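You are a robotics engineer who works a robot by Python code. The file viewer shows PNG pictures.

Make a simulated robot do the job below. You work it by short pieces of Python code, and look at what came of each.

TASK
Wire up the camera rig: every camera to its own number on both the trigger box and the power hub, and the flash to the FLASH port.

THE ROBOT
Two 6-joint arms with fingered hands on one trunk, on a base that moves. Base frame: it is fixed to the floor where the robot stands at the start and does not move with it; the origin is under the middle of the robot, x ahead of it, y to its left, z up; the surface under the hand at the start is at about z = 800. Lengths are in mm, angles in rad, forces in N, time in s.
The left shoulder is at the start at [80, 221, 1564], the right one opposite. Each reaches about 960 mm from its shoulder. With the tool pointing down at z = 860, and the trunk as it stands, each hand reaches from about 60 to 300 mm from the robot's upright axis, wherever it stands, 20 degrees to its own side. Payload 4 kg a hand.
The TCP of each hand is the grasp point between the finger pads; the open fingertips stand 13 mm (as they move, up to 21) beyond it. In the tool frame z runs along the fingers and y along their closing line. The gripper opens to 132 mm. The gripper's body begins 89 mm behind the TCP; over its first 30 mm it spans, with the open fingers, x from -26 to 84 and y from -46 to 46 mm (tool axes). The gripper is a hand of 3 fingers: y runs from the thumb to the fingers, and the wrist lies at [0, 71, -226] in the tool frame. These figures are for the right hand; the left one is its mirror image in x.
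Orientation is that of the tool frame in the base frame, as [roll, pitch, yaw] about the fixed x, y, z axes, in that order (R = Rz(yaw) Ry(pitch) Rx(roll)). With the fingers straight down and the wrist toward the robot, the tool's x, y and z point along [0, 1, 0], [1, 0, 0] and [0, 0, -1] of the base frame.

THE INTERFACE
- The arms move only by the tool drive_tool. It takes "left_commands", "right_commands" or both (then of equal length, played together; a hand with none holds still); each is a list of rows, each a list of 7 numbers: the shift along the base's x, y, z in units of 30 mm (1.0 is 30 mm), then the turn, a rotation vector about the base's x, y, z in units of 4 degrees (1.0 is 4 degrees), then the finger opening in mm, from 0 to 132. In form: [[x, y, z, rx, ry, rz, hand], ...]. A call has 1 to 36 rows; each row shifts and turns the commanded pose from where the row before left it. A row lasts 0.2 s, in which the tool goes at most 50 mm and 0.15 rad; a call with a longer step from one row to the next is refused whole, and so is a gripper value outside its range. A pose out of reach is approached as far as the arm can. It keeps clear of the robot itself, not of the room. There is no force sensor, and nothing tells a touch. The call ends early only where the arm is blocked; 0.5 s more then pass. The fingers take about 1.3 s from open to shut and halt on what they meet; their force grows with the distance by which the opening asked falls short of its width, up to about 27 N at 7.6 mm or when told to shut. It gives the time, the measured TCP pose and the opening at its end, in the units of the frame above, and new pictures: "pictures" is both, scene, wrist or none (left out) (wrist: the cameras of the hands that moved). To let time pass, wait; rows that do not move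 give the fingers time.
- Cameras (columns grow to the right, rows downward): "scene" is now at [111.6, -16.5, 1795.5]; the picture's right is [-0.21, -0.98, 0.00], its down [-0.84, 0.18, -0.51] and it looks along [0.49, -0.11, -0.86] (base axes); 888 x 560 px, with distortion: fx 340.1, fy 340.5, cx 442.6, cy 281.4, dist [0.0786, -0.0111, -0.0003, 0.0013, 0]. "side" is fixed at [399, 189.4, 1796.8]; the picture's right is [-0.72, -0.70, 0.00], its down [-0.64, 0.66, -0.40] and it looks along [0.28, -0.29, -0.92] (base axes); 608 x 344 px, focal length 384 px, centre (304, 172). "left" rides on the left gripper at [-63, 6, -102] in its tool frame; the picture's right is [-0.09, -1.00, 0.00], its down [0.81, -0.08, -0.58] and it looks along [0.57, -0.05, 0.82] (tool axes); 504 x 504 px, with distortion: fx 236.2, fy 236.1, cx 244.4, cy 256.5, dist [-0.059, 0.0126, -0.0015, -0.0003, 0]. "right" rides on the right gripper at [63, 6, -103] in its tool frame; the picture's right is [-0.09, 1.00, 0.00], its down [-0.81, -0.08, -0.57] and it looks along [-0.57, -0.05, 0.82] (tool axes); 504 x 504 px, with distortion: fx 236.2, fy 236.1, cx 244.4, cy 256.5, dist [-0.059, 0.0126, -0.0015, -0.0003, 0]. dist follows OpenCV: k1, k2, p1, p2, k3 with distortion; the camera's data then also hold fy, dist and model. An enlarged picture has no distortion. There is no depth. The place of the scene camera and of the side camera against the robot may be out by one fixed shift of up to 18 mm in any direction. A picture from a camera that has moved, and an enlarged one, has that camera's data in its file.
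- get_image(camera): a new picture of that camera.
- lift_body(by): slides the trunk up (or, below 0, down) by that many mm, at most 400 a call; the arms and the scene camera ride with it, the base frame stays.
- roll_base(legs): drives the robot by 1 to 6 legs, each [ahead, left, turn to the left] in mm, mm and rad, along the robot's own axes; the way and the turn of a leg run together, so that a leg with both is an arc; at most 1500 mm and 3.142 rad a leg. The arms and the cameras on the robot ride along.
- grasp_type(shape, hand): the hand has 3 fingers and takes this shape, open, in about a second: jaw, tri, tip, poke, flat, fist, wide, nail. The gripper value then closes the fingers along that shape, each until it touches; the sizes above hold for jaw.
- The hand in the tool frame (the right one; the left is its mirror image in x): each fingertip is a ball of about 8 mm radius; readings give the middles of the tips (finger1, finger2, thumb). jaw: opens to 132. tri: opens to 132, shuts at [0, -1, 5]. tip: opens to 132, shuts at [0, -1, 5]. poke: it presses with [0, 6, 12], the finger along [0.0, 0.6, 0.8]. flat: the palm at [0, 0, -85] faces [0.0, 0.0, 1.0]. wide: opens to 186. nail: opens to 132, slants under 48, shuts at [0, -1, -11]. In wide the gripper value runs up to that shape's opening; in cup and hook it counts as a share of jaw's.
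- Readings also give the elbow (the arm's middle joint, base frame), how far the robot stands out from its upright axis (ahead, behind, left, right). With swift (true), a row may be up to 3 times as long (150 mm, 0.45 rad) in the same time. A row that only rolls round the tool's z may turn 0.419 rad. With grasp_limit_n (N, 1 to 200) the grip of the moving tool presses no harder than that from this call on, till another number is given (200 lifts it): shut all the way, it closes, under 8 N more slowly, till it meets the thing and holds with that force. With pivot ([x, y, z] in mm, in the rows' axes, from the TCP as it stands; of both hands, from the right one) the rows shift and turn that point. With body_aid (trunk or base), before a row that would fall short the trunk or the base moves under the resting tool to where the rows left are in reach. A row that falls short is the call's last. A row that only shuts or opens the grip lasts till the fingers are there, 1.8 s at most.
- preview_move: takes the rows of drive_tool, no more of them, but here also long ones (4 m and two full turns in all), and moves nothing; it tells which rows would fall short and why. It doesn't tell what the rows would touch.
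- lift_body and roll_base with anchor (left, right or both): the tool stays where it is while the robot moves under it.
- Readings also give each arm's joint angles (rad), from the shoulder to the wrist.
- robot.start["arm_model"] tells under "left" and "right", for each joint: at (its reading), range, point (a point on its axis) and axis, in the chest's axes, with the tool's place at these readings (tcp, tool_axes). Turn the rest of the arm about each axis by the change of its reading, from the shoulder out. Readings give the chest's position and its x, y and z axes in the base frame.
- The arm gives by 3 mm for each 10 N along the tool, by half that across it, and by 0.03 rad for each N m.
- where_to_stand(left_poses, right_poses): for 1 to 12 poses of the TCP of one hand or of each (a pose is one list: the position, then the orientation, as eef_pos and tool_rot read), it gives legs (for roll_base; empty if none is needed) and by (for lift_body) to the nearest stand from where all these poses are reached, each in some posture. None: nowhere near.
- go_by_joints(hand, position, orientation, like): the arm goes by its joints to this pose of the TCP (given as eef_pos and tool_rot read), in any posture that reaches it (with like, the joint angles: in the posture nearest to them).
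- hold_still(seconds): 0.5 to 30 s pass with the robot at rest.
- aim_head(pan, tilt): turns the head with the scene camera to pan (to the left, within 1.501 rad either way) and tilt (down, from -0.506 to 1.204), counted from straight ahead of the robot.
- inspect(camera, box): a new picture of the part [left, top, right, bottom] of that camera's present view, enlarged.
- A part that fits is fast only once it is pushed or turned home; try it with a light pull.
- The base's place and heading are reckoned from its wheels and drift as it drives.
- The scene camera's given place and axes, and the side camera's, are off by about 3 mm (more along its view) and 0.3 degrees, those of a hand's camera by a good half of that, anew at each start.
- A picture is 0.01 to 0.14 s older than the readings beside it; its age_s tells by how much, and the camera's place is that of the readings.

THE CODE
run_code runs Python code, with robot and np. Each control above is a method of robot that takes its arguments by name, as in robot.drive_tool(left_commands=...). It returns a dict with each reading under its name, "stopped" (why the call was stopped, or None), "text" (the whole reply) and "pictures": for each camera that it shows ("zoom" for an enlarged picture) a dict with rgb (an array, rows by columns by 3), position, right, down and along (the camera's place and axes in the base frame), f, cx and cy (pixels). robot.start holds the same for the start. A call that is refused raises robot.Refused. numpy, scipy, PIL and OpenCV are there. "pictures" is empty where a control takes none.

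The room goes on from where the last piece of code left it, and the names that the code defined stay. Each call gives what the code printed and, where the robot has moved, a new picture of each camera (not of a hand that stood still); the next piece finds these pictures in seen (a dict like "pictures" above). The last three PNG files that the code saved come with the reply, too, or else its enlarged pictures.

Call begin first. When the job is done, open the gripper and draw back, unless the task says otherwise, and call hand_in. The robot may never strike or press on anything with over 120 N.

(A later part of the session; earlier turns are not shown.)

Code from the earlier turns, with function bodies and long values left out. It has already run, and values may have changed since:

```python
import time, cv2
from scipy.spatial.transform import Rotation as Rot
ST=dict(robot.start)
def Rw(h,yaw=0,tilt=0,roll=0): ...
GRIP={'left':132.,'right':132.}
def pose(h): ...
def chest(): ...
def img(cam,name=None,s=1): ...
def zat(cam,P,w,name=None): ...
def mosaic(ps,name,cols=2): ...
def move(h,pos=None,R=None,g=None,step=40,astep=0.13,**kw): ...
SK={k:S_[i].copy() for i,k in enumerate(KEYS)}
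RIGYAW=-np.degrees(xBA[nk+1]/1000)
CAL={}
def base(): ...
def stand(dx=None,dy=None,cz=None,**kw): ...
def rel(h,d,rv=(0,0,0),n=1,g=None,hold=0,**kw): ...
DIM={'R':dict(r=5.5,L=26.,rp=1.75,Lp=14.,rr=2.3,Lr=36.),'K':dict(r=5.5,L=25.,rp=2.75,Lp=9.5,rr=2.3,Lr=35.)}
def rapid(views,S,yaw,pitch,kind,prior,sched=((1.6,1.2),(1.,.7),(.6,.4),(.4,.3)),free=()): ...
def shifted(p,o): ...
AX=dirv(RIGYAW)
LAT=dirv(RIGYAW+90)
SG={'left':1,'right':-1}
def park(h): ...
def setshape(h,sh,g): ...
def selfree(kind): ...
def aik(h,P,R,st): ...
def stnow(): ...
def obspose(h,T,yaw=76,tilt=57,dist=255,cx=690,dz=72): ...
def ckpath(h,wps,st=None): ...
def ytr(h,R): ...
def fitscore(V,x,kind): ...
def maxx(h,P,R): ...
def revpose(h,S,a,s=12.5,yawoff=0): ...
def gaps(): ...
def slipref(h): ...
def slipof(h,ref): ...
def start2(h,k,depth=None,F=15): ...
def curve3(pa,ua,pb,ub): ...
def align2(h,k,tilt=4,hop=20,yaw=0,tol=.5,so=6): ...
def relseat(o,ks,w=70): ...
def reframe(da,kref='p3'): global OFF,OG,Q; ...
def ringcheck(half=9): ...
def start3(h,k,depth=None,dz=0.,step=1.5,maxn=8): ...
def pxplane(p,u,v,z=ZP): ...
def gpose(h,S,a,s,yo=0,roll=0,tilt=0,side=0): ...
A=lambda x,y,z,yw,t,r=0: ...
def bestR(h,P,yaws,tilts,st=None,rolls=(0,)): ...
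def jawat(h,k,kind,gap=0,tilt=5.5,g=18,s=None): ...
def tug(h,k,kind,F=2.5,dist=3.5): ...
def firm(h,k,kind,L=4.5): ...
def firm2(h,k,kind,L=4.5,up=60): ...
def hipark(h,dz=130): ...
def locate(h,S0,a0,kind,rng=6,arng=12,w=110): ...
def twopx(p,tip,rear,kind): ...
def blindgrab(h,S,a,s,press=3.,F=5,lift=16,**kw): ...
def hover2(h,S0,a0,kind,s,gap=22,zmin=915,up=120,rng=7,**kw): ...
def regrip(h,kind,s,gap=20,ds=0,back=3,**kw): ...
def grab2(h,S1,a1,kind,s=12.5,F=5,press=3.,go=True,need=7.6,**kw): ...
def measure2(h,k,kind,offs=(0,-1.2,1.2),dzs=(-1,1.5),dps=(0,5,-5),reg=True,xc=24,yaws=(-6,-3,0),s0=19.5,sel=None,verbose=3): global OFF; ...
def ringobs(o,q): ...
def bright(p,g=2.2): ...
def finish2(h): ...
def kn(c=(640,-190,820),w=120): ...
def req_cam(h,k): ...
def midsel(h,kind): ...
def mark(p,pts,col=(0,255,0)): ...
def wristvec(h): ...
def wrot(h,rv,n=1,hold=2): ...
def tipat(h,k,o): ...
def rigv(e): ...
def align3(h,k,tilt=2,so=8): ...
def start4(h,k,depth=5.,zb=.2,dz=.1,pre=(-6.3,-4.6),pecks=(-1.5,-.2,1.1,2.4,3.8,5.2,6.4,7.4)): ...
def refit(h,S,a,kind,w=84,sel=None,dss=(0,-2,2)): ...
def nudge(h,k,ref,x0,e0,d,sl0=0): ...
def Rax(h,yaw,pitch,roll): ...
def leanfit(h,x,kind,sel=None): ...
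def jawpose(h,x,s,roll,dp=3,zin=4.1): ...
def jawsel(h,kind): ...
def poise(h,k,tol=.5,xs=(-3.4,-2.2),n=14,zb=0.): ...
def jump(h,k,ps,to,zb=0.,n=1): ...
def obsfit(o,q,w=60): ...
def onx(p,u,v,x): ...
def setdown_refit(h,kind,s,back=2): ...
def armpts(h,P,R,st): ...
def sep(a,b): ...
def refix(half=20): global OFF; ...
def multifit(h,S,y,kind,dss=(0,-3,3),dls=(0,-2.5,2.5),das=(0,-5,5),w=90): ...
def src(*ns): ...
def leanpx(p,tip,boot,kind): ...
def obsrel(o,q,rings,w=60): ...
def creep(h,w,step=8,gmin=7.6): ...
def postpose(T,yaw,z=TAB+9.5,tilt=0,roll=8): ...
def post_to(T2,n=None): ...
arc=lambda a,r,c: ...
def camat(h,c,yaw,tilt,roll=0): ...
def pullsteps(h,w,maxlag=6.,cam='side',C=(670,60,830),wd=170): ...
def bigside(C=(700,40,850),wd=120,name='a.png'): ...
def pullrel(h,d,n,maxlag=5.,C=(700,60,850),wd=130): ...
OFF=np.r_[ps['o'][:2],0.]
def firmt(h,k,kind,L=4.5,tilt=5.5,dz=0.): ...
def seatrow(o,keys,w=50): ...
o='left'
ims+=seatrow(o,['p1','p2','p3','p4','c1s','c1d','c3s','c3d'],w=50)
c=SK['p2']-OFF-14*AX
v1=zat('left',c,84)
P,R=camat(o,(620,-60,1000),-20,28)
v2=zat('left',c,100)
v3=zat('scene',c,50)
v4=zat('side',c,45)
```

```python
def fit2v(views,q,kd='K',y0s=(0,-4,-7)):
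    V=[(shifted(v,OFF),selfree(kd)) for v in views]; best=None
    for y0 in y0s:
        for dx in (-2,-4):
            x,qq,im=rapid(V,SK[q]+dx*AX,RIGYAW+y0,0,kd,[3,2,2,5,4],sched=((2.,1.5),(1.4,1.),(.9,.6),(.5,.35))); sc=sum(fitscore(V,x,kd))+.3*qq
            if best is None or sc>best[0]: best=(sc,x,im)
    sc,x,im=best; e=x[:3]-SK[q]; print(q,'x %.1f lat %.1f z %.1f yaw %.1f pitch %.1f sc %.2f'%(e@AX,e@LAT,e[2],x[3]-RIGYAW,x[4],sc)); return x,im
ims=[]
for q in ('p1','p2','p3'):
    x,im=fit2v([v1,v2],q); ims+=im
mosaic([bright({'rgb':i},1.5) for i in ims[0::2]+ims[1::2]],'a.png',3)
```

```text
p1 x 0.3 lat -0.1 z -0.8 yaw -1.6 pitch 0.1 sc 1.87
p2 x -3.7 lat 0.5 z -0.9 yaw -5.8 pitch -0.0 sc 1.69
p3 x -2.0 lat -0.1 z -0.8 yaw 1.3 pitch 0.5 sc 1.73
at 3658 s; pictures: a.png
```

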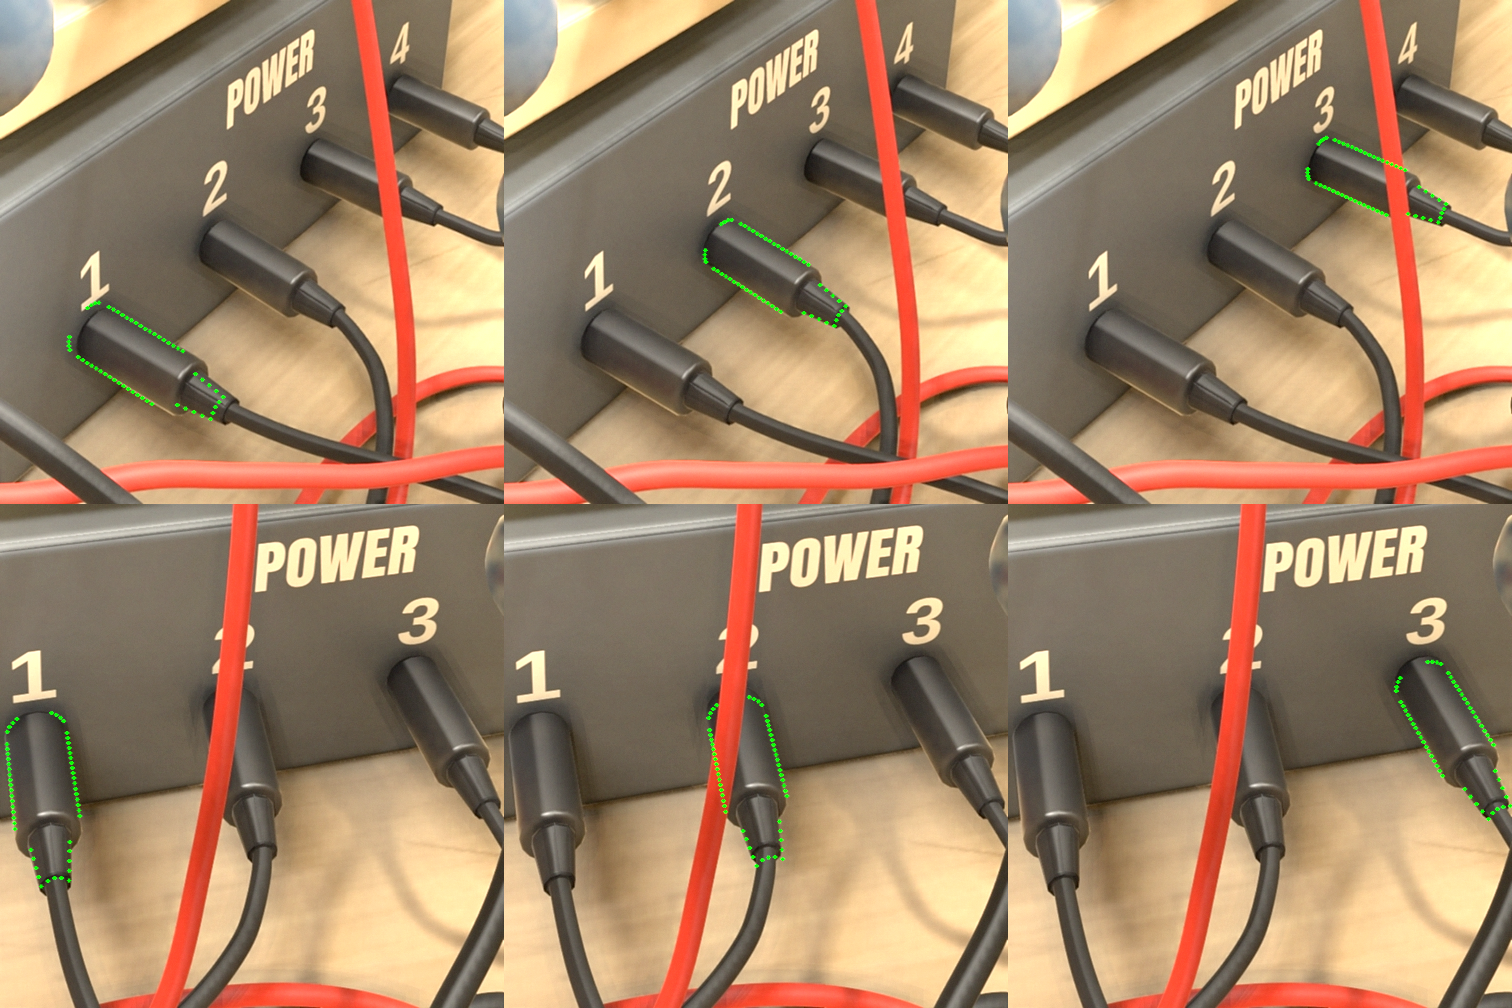

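```python
move('left',np.array([640,60,1000.]),Rw('left',-10,30),g=30)
for sh in ('tip','tri','jaw'):
    setshape('left',sh,22); rel('left',[0,0,0],hold=2); print(sh,ST['left_fingertips'],ST['left_finger_gap']); rel('left',[0,0,0],g=11,hold=3); print(sh,ST['left_fingertips'],ST['left_finger_gap'])
print(SK['p1'],SK['p2'],SK['p3'],SK['c1s'],SK['c1d'],OFF)
for h_ in ('left','right'):
    for t in (25,32,40):
        R=Rw(h_,RIGYAW,t,0); P=SK['p2']-22*AX-R@[0,0,4.4]
        print(h_,t,[(st,round(float(aik(h_,P,R,np.array(st,float))[0]),2)) for st in [(111,-3,1480),(111,-3,1420),(111,-3,1360),(111,-150,1420),(111,120,1420)]])
```

```text
tip [[-12.2, 19.2, 4.7], [11.7, 20.0, 5.4], [0.3, -20.4, 5.1]] 20.4
tip [[-11.3, 13.8, 4.6], [11.8, 13.8, 4.9], [0.6, -15.0, 4.4]] 10.8
tri [[-12.2, 19.3, 4.8], [11.3, 18.9, 5.1], [0.2, -19.8, 4.6]] 23.3
tri [[-11.7, 12.0, 5.3], [12.3, 13.4, 4.7], [0.6, -14.2, 4.0]] 11.0
jaw [[-12.2, 19.7, 4.7], [12.5, 19.1, 5.0], [0.3, -20.0, 3.9]] 23.6
jaw [[-12.3, 12.9, 5.4], [12.1, 12.5, 4.7], [0.4, -15.0, 3.8]] 12.4
[797.63 -82.77 823.8 ] [ 797.07 -122.79  823.8 ] [ 796.51 -162.83  823.8 ] [ 797.28 -110.84  926.94] [ 796.66 -154.84  926.94] [ 3.07 -4.46  0.  ]
left 25 [((111, -3, 1480), -0.48), ((111, -3, 1420), -0.31), ((111, -3, 1360), 0.02), ((111, -150, 1420), 0.29), ((111, 120, 1420), -0.68)]
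left 32 [((111, -3, 1480), -0.44), ((111, -3, 1420), -0.27), ((111, -3, 1360), 0.12), ((111, -150, 1420), 0.34), ((111, 120, 1420), -0.64)]
left 40 [((111, -3, 1480), -0.42), ((111, -3, 1420), -0.24), ((111, -3, 1360), 0.17), ((111, -150, 1420), 0.36), ((111, 120, 1420), -0.62)]
right 25 [((111, -3, 1480), 0.25), ((111, -3, 1420), 0.41), ((111, -3, 1360), 0.42), ((111, -150, 1420), 0.15), ((111, 120, 1420), 0.49)]
right 32 [((111, -3, 1480), 0.29), ((111, -3, 1420), 0.45), ((111, -3, 1360), 0.5), ((111, -150, 1420), 0.21), ((111, 120, 1420), 0.49)]
right 40 [((111, -3, 1480), 0.31), ((111, -3, 1420), 0.47), ((111, -3, 1360), 0.49), ((111, -150, 1420), 0.24), ((111, 120, 1420), 0.42)]
at 3677 s; pictures: scene, left, side
```

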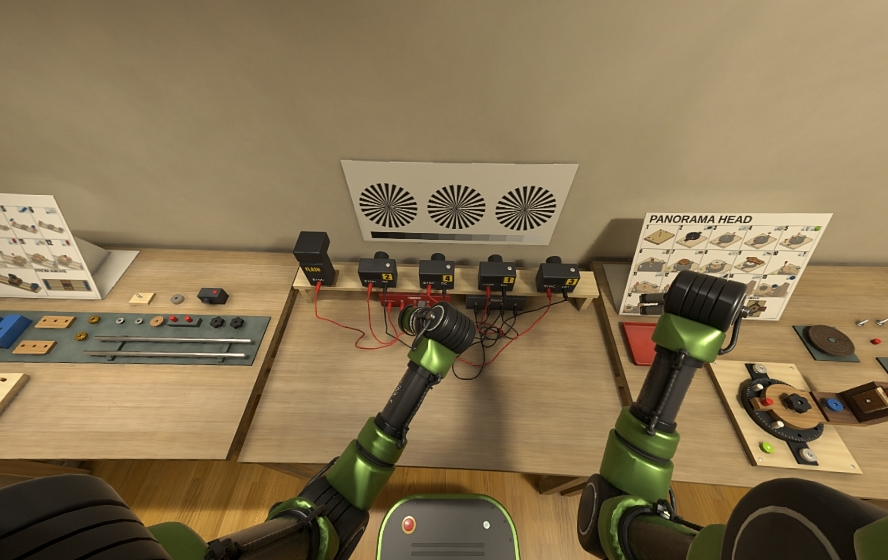

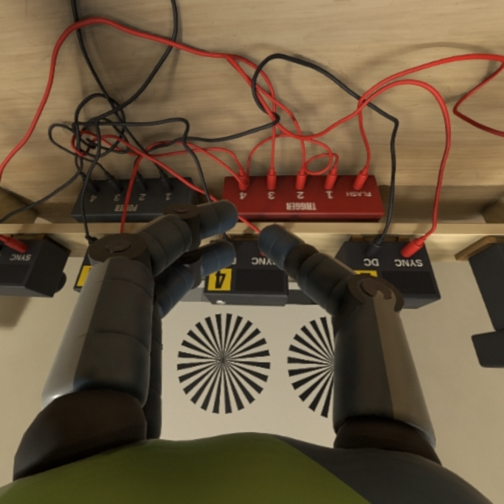

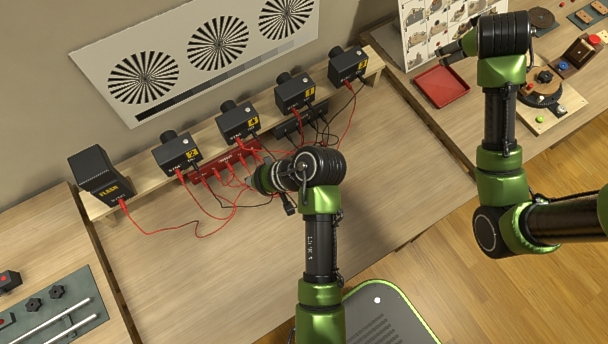

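```python
h='left'; k='p2'; kind='K'
def pinchR(t,h='left'):
    """hand frame in which the line thumb -> front finger lies level and across the plug"""
    a=np.array([0.3,-14.2,3.9]); b=np.array([12.2*SG[h],13.5,4.9]); u=(b-a)/np.linalg.norm(b-a)
    R0=Rw(h,RIGYAW,t,0); tgt=-SG[h]*LAT; v=R0@u; ax=np.cross(v,tgt); R=Rot.from_rotvec(ax/np.linalg.norm(ax)*np.arccos(v@tgt)).as_matrix()@R0
    return R,(a+b)/2
for t in (30,35,40):
    R,m_=pinchR(t); P=SK[k]-17*AX-R@m_; rel_=R.T@(np.array([761,-111,921.])-P); rel2=R.T@(np.array([761,-155,921.])-P)
    print(t,np.round(ytr(h,R)),P.round(0),'c1s boot in tool',rel_.round(0),'c1d',rel2.round(0),'rear finger',(P+R@[-12.3,13,5]-SK[k]).round(1),'cam',(P+R@CAL[h]['position']).round(0),'thumb knuckle',(P+R@[0,-52,-38]).round(0),'front knuckle',(P+R@[12,50,-38]).round(0))
    print([(st,round(float(aik(h,P,R,np.array(st,float))[0]),2)) for st in [(111,-3,1380),(111,-80,1400),(111,-150,1420),(111,-220,1420),(111,-300,1420)]])
```

```text
30 [-22.  28.  10.] [ 773. -120.  825.] c1s boot in tool [ 32. -20. -90.] c1d [ 50.  20. -88.] rear finger [-36.3  -4.5 -11.4] cam [670. -98. 883.] thumb knuckle [773. -71. 866.] front knuckle [ 745. -169.  855.]
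[((111, -3, 1380), 0.15), ((111, -80, 1400), 0.31), ((111, -150, 1420), 0.38), ((111, -220, 1420), 0.47), ((111, -300, 1420), 0.46)]
35 [-21.  33.  11.] [ 773. -120.  824.] c1s boot in tool [ 39. -23. -87.] c1d [ 57.  17. -85.] rear finger [-35.2  -4.5 -13. ] cam [665. -98. 873.] thumb knuckle [770. -71. 866.] front knuckle [ 742. -169.  852.]
[((111, -3, 1380), 0.17), ((111, -80, 1400), 0.32), ((111, -150, 1420), 0.39), ((111, -220, 1420), 0.48), ((111, -300, 1420), 0.42)]
40 [-20.  38.  13.] [ 773. -120.  823.] c1s boot in tool [ 46. -27. -83.] c1d [ 64.  14. -81.] rear finger [-34.   -4.5 -14.6] cam [661. -98. 863.] thumb knuckle [766. -71. 865.] front knuckle [ 740. -169.  848.]
[((111, -3, 1380), 0.18), ((111, -80, 1400), 0.32), ((111, -150, 1420), 0.39), ((111, -220, 1420), 0.46), ((111, -300, 1420), 0.39)]
at 3677 s; pictures: none, as the robot has not moved
```

```python
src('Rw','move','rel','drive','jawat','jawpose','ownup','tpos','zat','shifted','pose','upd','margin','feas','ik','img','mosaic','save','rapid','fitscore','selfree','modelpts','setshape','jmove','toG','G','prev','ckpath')
print(GRIP, ST['left_finger_gap'], pose('left'), pose('right'), base(), chest()[0])
print({k:SK[k] for k in ('p1','p2','p3','c1s','c1d')}, AX, LAT, OFF)
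```

```text
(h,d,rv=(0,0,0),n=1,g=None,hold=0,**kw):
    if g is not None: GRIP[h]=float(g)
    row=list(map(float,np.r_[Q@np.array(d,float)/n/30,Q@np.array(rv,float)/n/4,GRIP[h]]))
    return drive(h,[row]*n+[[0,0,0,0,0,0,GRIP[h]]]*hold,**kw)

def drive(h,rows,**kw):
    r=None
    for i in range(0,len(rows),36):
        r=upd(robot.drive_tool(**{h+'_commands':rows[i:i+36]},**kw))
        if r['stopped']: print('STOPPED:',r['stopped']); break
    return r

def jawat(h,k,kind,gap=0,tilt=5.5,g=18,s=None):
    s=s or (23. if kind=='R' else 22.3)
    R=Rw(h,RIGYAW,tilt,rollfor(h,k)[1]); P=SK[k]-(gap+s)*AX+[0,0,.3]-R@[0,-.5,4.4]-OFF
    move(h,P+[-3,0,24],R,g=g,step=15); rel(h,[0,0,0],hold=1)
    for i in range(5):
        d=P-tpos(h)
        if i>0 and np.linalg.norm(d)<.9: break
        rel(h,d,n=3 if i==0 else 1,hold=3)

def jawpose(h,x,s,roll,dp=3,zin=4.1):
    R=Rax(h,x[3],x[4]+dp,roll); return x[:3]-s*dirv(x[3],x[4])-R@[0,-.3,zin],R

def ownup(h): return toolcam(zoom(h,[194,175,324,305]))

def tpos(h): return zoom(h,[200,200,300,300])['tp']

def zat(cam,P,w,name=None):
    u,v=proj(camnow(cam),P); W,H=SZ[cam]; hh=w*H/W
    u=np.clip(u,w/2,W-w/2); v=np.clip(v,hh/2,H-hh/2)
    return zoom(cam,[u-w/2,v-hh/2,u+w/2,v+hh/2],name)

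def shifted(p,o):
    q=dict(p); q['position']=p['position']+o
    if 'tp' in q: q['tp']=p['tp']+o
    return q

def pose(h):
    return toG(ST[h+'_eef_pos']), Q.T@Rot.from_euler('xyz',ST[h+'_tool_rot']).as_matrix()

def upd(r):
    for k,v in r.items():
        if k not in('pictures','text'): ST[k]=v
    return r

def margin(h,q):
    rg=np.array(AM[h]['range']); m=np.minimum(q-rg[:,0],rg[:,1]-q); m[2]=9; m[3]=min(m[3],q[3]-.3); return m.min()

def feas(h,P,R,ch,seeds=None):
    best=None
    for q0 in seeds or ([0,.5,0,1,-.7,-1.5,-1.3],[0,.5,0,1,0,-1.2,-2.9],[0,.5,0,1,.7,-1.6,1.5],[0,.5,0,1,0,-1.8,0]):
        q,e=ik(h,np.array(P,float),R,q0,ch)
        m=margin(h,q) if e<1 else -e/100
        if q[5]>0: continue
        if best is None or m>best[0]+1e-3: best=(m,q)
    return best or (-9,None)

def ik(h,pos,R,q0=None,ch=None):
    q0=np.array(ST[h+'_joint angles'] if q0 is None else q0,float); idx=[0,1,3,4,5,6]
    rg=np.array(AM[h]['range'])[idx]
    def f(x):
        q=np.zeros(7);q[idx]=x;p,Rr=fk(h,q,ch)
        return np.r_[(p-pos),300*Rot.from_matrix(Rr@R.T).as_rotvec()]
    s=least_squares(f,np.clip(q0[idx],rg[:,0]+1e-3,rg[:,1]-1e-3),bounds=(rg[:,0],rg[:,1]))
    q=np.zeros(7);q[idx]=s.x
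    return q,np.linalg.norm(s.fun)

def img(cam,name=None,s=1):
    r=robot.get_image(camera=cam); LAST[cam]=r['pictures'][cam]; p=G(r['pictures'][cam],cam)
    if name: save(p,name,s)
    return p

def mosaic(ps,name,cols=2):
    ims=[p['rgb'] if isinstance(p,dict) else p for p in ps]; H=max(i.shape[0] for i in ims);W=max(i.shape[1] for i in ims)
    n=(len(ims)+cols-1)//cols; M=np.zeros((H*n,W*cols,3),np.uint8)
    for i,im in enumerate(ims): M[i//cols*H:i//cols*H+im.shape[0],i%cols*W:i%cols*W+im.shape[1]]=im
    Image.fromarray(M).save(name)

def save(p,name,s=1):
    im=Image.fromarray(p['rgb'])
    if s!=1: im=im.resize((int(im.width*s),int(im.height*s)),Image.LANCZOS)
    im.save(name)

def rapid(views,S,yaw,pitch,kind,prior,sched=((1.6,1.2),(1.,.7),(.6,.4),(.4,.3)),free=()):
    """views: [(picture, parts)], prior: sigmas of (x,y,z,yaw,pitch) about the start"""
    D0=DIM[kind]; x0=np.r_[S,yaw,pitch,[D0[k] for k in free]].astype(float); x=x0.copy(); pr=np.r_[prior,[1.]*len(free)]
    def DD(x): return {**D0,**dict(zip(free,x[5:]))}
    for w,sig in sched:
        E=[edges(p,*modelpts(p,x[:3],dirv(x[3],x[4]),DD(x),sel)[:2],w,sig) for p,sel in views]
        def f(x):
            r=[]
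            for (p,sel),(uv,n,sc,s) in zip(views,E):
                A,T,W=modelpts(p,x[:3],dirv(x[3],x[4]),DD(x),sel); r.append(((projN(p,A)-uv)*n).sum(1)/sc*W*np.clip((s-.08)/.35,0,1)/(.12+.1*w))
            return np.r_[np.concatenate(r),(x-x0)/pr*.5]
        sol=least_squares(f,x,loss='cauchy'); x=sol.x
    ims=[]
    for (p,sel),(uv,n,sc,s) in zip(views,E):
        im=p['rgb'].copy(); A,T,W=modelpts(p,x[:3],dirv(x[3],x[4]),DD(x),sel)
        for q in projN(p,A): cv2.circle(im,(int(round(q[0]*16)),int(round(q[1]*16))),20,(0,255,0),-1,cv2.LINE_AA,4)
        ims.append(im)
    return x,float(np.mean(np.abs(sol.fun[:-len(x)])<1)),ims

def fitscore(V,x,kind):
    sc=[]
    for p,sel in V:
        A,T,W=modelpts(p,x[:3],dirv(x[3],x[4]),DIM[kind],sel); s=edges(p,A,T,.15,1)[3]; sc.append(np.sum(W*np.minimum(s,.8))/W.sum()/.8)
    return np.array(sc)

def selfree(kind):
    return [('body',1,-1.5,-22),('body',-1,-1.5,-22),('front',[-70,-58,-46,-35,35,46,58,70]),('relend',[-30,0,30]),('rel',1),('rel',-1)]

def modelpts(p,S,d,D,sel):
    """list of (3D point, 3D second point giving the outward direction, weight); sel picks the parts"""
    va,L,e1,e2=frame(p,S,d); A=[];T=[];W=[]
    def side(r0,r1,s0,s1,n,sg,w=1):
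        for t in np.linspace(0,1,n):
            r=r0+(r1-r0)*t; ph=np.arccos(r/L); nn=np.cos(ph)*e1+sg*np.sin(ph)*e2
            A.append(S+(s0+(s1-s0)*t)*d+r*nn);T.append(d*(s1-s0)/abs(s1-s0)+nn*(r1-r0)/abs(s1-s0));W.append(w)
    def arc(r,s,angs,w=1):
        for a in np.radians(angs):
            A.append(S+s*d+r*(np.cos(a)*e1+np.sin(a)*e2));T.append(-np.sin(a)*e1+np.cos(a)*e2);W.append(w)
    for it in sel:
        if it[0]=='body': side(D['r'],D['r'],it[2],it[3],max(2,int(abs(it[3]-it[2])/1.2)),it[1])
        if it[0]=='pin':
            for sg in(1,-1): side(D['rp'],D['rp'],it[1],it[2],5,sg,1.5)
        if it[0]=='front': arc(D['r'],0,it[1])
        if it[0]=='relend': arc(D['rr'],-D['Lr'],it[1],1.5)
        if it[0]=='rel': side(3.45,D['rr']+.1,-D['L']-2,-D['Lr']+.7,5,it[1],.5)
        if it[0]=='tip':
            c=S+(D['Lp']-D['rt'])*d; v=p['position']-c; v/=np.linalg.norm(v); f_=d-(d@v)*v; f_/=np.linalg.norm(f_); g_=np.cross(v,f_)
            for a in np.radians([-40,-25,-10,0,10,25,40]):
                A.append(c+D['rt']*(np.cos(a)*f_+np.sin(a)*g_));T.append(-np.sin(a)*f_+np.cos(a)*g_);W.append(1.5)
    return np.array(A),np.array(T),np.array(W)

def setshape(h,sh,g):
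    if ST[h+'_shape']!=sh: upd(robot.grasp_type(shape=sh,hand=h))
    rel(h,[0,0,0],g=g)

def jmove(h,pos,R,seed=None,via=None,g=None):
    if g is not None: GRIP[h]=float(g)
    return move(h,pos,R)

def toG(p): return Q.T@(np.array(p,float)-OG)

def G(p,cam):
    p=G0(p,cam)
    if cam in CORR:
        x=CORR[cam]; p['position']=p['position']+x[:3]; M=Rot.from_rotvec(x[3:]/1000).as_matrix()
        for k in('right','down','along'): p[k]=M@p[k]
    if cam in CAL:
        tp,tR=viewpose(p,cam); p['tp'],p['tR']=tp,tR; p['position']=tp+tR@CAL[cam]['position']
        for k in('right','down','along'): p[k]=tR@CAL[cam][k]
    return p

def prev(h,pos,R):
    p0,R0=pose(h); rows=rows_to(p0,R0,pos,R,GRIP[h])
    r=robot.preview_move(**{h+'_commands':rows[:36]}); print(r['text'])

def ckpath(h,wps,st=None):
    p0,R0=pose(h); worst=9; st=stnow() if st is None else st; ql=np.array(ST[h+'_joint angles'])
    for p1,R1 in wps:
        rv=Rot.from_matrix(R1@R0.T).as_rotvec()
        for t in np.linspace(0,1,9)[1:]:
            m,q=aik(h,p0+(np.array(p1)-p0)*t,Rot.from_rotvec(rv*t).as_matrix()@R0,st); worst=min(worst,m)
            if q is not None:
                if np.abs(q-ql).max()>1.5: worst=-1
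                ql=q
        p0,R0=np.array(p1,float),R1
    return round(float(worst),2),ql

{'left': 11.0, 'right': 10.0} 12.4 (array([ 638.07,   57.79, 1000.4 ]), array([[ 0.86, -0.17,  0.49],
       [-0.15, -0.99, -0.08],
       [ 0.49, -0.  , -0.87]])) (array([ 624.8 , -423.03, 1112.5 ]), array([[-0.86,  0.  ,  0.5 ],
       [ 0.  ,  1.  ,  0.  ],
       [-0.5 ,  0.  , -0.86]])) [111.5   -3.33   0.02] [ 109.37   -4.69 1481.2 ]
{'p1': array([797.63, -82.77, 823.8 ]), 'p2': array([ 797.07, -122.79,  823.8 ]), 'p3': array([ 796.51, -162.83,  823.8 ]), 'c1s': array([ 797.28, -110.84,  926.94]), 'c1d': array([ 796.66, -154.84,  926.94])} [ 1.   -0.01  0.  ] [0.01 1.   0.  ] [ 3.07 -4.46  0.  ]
at 3677 s; pictures: none, as the robot has not moved
```

```python
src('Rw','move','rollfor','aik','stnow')
print(SG, DIM)
a=img('left'); b=img('scene'); c=zat('scene',SK['p2']-20*AX,110); d=zat('left',SK['p2']-OFF-20*AX,140)
mosaic([a,d,b,c],'m.png')
```

```text
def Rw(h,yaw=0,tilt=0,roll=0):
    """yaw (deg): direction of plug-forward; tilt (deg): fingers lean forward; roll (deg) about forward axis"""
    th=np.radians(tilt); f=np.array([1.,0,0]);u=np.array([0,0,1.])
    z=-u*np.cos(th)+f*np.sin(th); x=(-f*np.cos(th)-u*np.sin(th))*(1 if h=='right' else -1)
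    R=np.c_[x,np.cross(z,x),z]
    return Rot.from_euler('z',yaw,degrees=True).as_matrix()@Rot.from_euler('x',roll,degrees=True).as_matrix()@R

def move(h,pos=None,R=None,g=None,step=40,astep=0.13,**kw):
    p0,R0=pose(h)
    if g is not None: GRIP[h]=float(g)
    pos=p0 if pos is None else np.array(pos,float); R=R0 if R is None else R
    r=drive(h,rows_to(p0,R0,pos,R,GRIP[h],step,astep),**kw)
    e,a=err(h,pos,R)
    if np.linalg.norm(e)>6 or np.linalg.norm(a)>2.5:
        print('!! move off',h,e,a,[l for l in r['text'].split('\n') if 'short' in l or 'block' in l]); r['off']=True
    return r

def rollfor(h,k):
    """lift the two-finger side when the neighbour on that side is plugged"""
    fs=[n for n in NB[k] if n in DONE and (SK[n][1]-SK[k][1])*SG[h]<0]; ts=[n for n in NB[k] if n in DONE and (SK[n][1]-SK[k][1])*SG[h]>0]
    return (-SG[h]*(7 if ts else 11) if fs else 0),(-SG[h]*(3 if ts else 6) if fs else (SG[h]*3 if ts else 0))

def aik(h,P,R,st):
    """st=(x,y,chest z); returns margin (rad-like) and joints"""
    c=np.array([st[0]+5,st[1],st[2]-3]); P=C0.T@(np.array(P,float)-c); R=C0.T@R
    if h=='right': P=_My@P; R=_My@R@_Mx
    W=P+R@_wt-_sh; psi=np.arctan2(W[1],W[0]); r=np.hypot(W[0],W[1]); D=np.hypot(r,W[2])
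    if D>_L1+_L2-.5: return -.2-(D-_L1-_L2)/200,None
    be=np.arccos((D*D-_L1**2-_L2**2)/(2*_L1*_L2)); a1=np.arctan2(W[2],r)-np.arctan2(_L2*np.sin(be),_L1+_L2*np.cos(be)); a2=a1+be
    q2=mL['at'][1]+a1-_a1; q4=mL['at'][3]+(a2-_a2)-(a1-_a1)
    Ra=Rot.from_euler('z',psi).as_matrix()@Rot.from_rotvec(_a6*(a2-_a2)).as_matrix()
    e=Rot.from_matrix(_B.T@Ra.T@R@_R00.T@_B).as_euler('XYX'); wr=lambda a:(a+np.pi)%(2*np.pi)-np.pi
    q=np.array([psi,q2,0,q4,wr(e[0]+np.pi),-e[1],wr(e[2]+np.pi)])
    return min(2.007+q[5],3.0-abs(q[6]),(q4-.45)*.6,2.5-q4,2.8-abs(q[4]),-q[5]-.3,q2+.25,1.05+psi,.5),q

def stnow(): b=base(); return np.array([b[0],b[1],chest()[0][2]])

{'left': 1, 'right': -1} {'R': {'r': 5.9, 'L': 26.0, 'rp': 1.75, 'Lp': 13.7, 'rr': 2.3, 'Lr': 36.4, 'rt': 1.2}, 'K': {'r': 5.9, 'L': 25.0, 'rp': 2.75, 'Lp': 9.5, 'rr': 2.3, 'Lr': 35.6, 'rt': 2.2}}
at 3677 s; pictures: m.png
```

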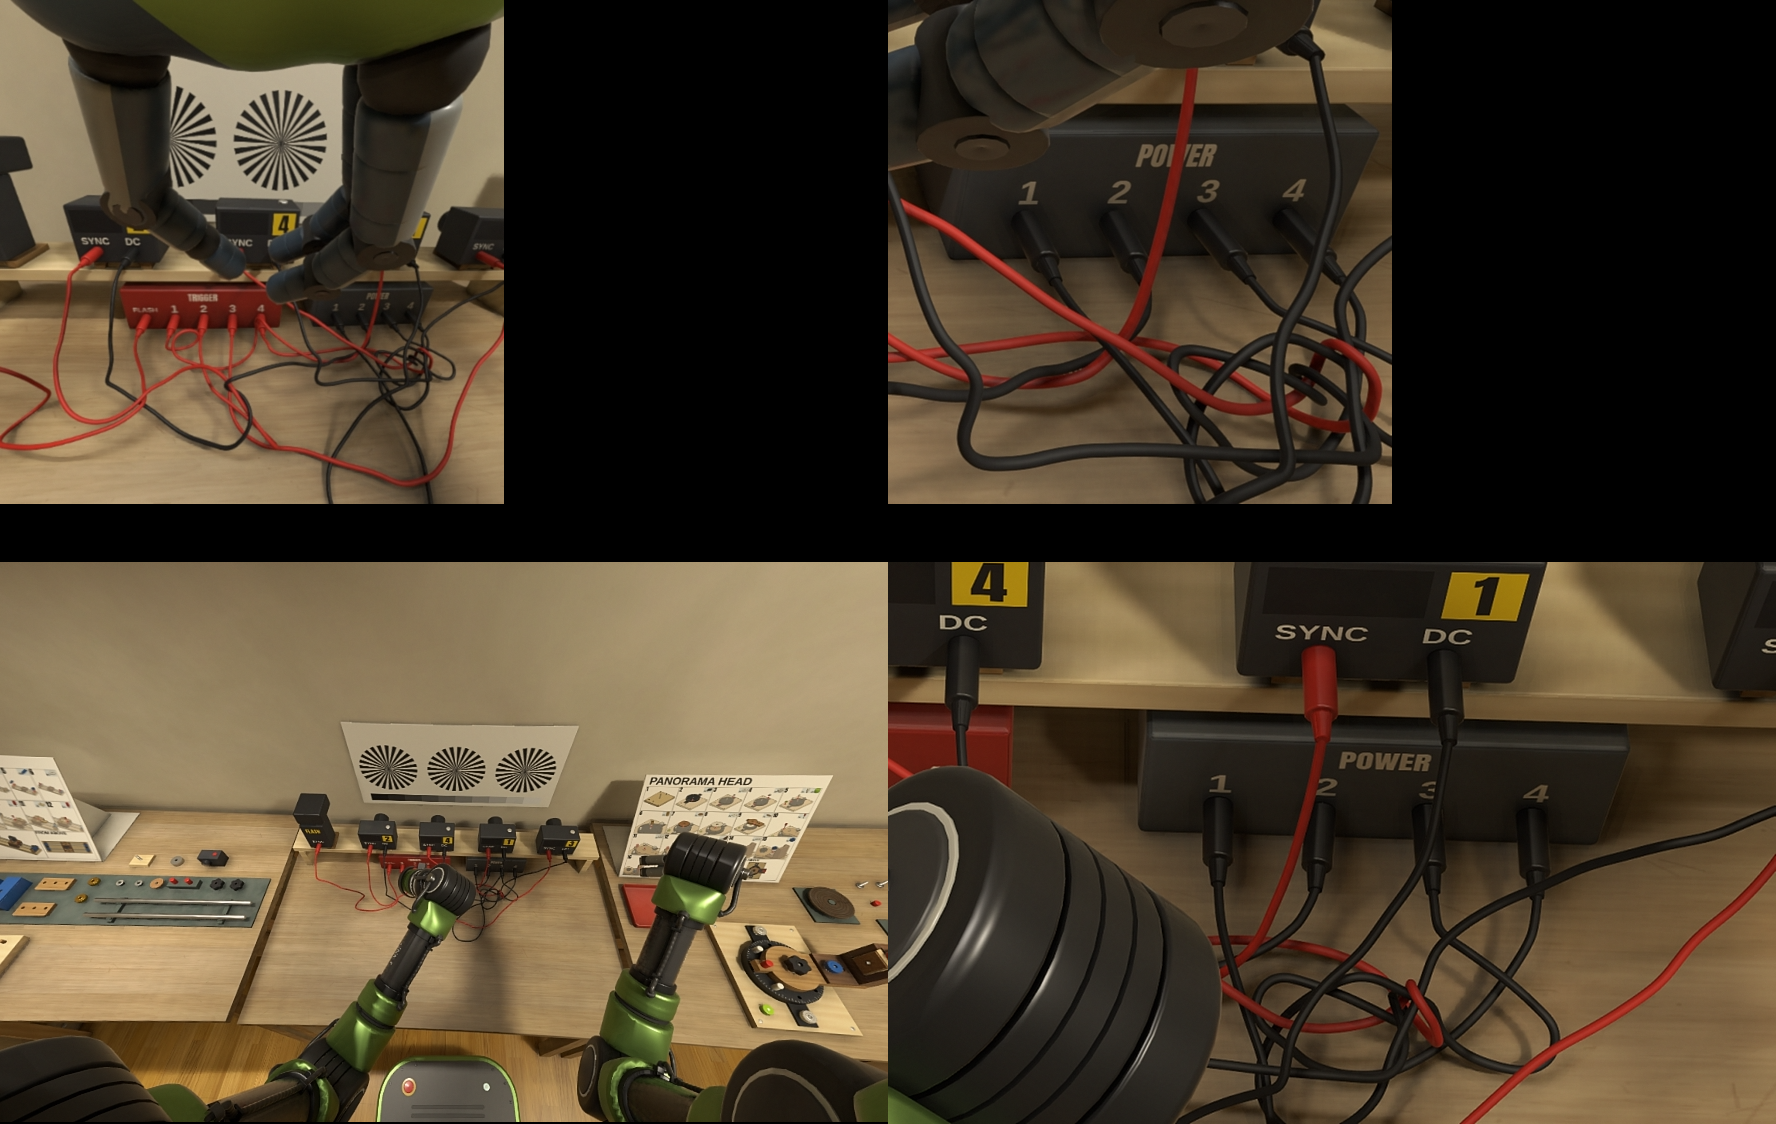

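```python
h='left'
rel(h,[-50,0,60],n=3)
park(h)
stand(111,-180,1420)
R,m_=pinchR(35); P=SK['p2']-17*AX-R@m_
print(P, aik(h,P-OFF,R,stnow()), aik(h,P-OFF-90*R[:,2],R,stnow()))
print(pose('left')[0],pose('right')[0])
mosaic([img('scene')],'m.png',1)
```

```text
base [ 108.22 -175.      0.03] chest [ 108.12 -176.26 1420.2 ]
[ 772.81 -120.16  824.02] (np.float64(0.4325287484322375), array([-0.47,  0.29,  0.  ,  1.17, -1.04, -1.17, -1.02])) (np.float64(0.3903702828234926), array([-0.51,  0.14,  0.  ,  1.59, -0.98, -1.35, -1.24]))
[ 632.75  243.59 1048.2 ] [ 624.24 -597.73 1050.4 ]
at 3685 s; pictures: scene, right, left, side, m.png
```

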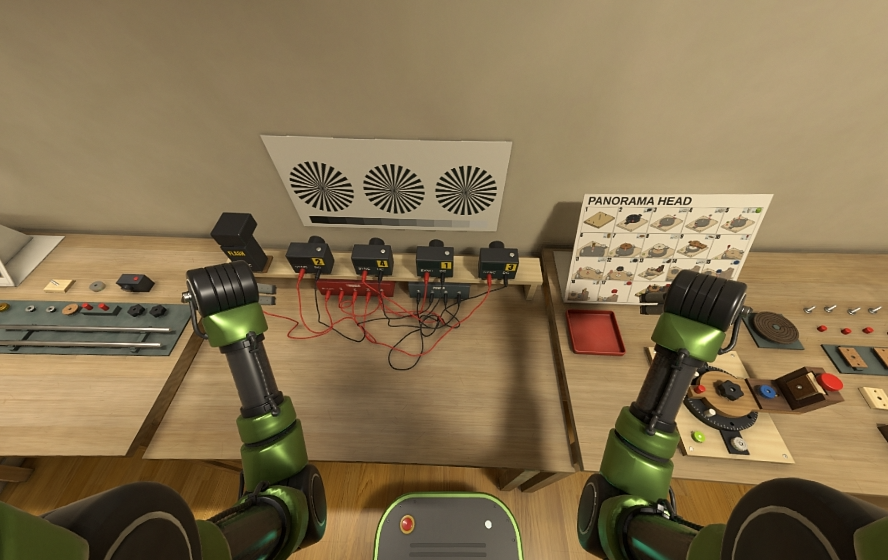

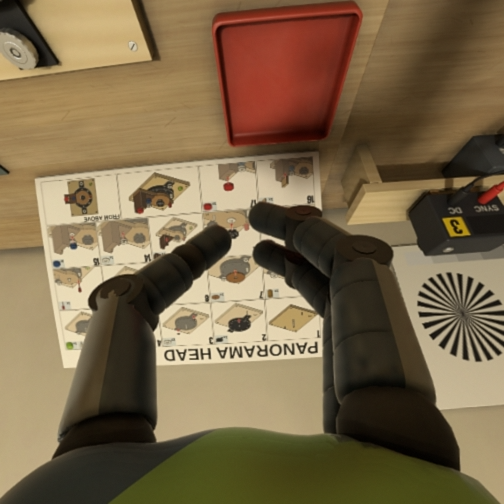

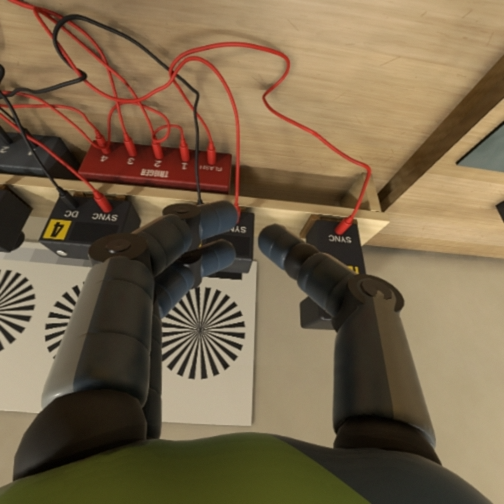

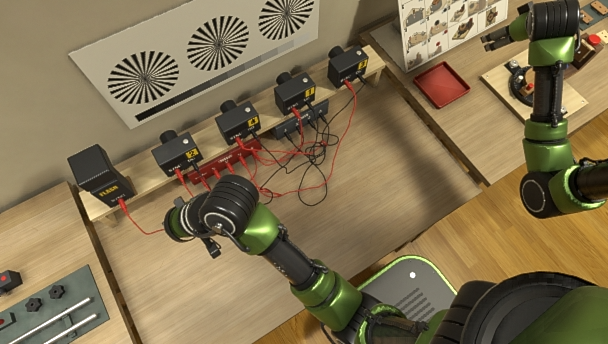

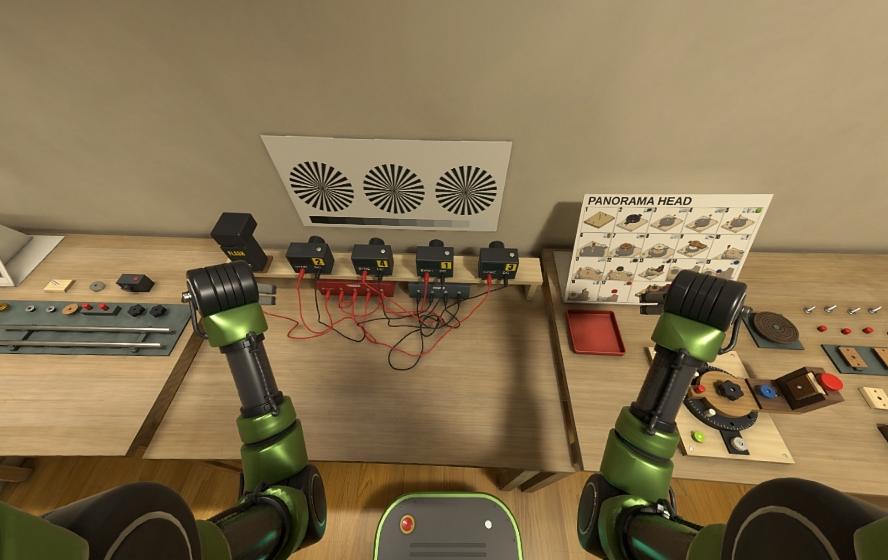

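```python
P0=P-OFF-170*R[:,2]
print(P0, ckpath(h,[([600,100,1040],Rw(h,-10,32,5)),(P0+[-30,0,40],R),(P0,R)]))
move(h,[600,100,1040],Rw(h,-10,32,5),g=22); move(h,P0+[-30,0,40],R); move(h,P0,R); rel(h,[0,0,0],hold=2)
a=img('left'); d=zat('left',SK['p2']-OFF-20*AX,140); c=zat('scene',SK['p2']-40*AX+[0,0,40],130); e=zat('side',SK['p2']-40*AX+[0,0,40],110)
mosaic([a,d,c,e],'m.png')
```

```text
[ 673.32 -108.71  963.86] (0.12, array([-0.56,  0.06,  0.  ,  1.88, -0.97, -1.51, -1.39]))
at 3690 s; pictures: scene, left, side, m.png
```

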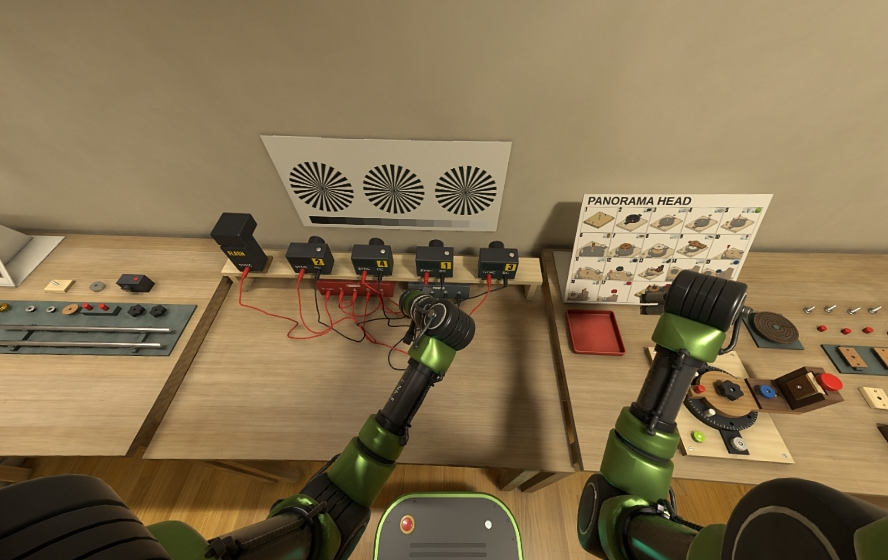

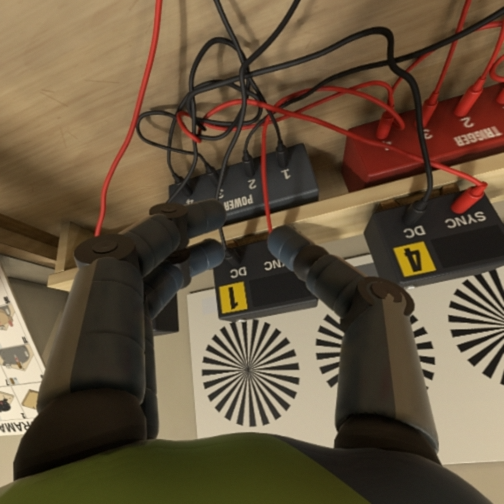

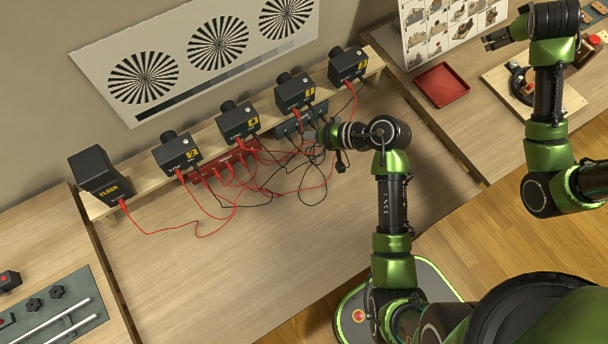

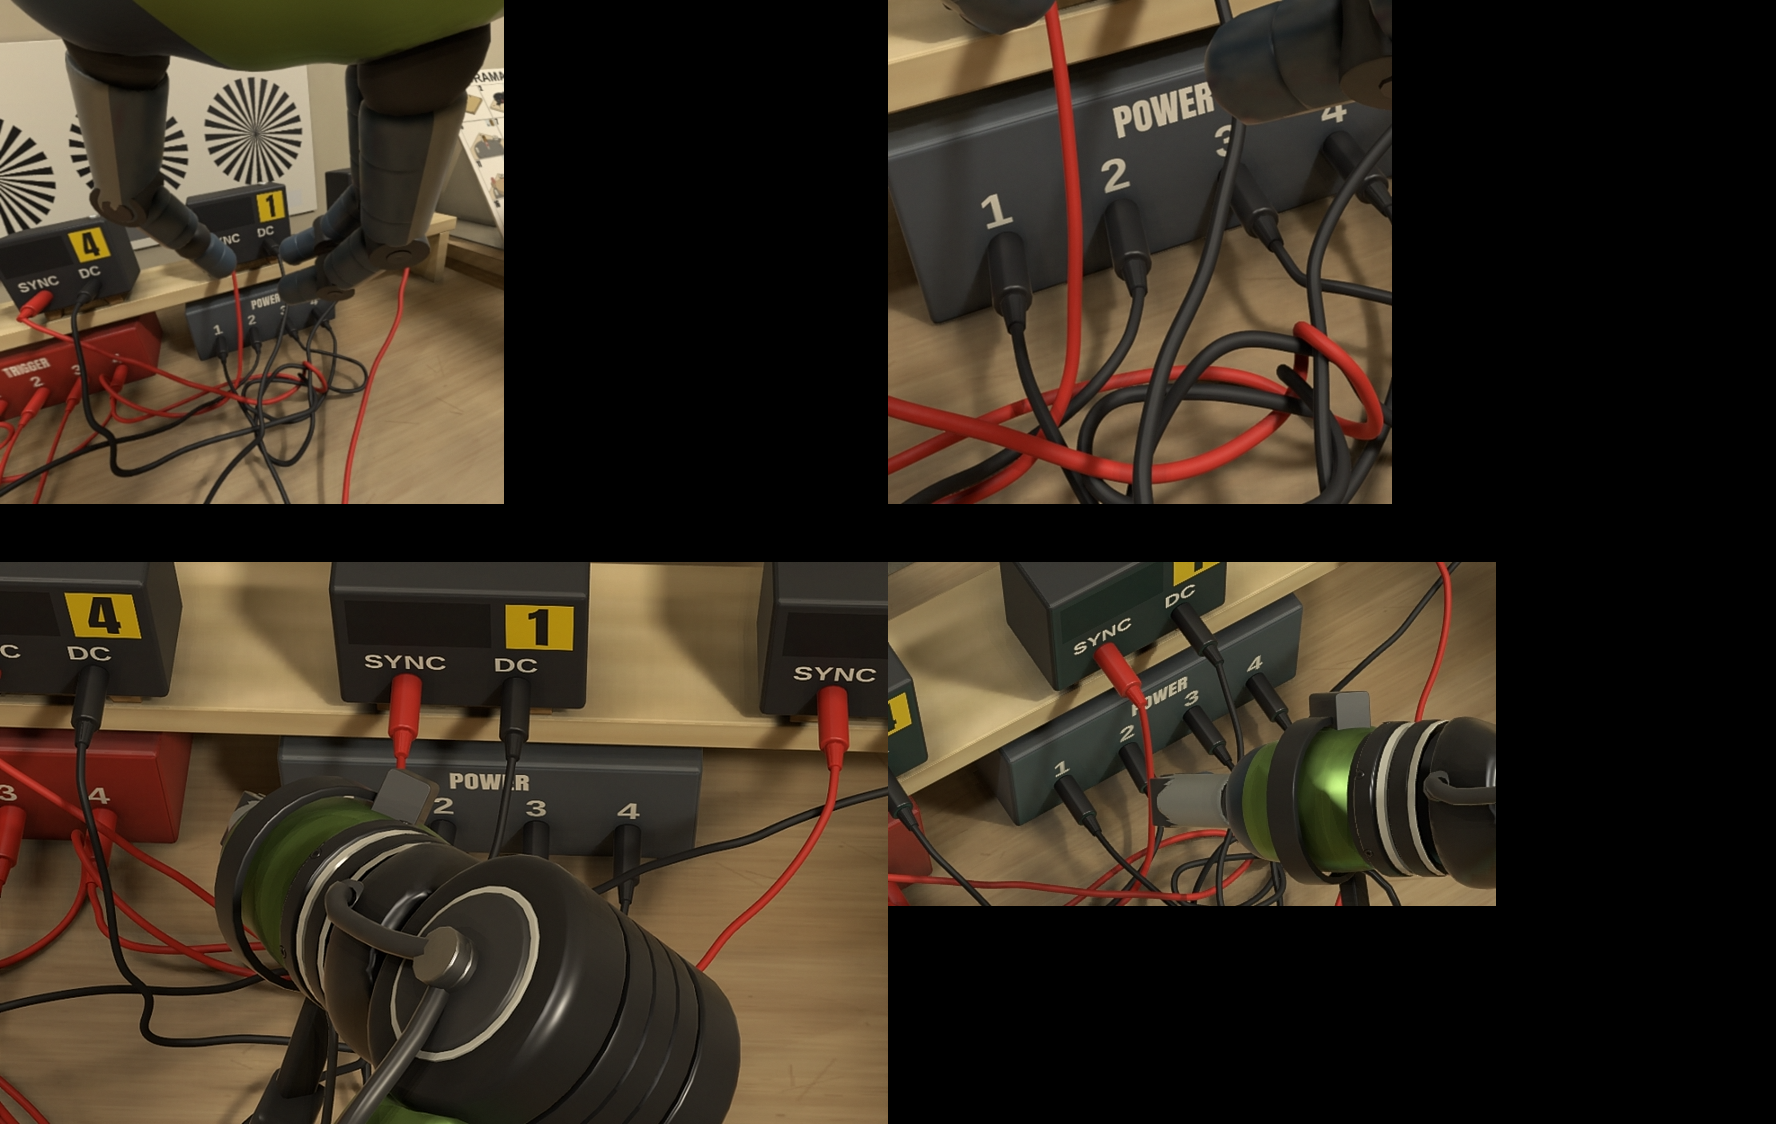

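```python
VV={q:[] for q in ('p1','p2','p3','p4')}
def snap():
    for q in VV: VV[q].append(zat('left',SK[q]-OFF-16*AX,50))
snap()
move(h,P0+[0,85,0],Rot.from_euler('z',-8,degrees=True).as_matrix()@R); rel(h,[0,0,0],hold=2); snap()
move(h,P0+[20,-45,10],Rot.from_euler('z',10,degrees=True).as_matrix()@R); rel(h,[0,0,0],hold=2); snap()
move(h,P0,R)
ims=[]
def fitfree(views,q,kd='K',y0s=(0,-5),dys=(-3,0,3)):
    V=[(shifted(v,OFF),selfree(kd)) for v in views]; best=None
    for y0 in y0s:
      for dy in dys:
        for dx in (0,-4):
            x,qq,im=rapid(V,SK[q]+dx*AX+dy*LAT,RIGYAW+y0,0,kd,[5,5,3,5,4],sched=((2.4,1.8),(1.4,1.),(.9,.6),(.5,.35))); sc=sum(fitscore(V,x,kd))+.3*qq
            if best is None or sc>best[0]: best=(sc,x,im)
    sc,x,im=best; e=x[:3]-SK[q]; print(q,'x %.1f lat %.1f z %.1f yaw %.1f pitch %.1f sc %.2f'%(e@AX,e@LAT,e[2],x[3]-RIGYAW,x[4],sc)); return x,im
XF={}
for q in ('p1','p2','p3'):
    XF[q],im=fitfree(VV[q],q); ims+=im
mosaic(ims,'m.png',3)
```

```text
p1 x -2.2 lat 1.0 z 0.5 yaw -0.9 pitch -0.5 sc 2.34
p2 x -2.8 lat 1.4 z 0.3 yaw -5.9 pitch 1.6 sc 2.31
p3 x -2.7 lat 0.8 z -0.0 yaw 0.5 pitch 0.6 sc 2.28
at 3696 s; pictures: scene, side, m.png
```

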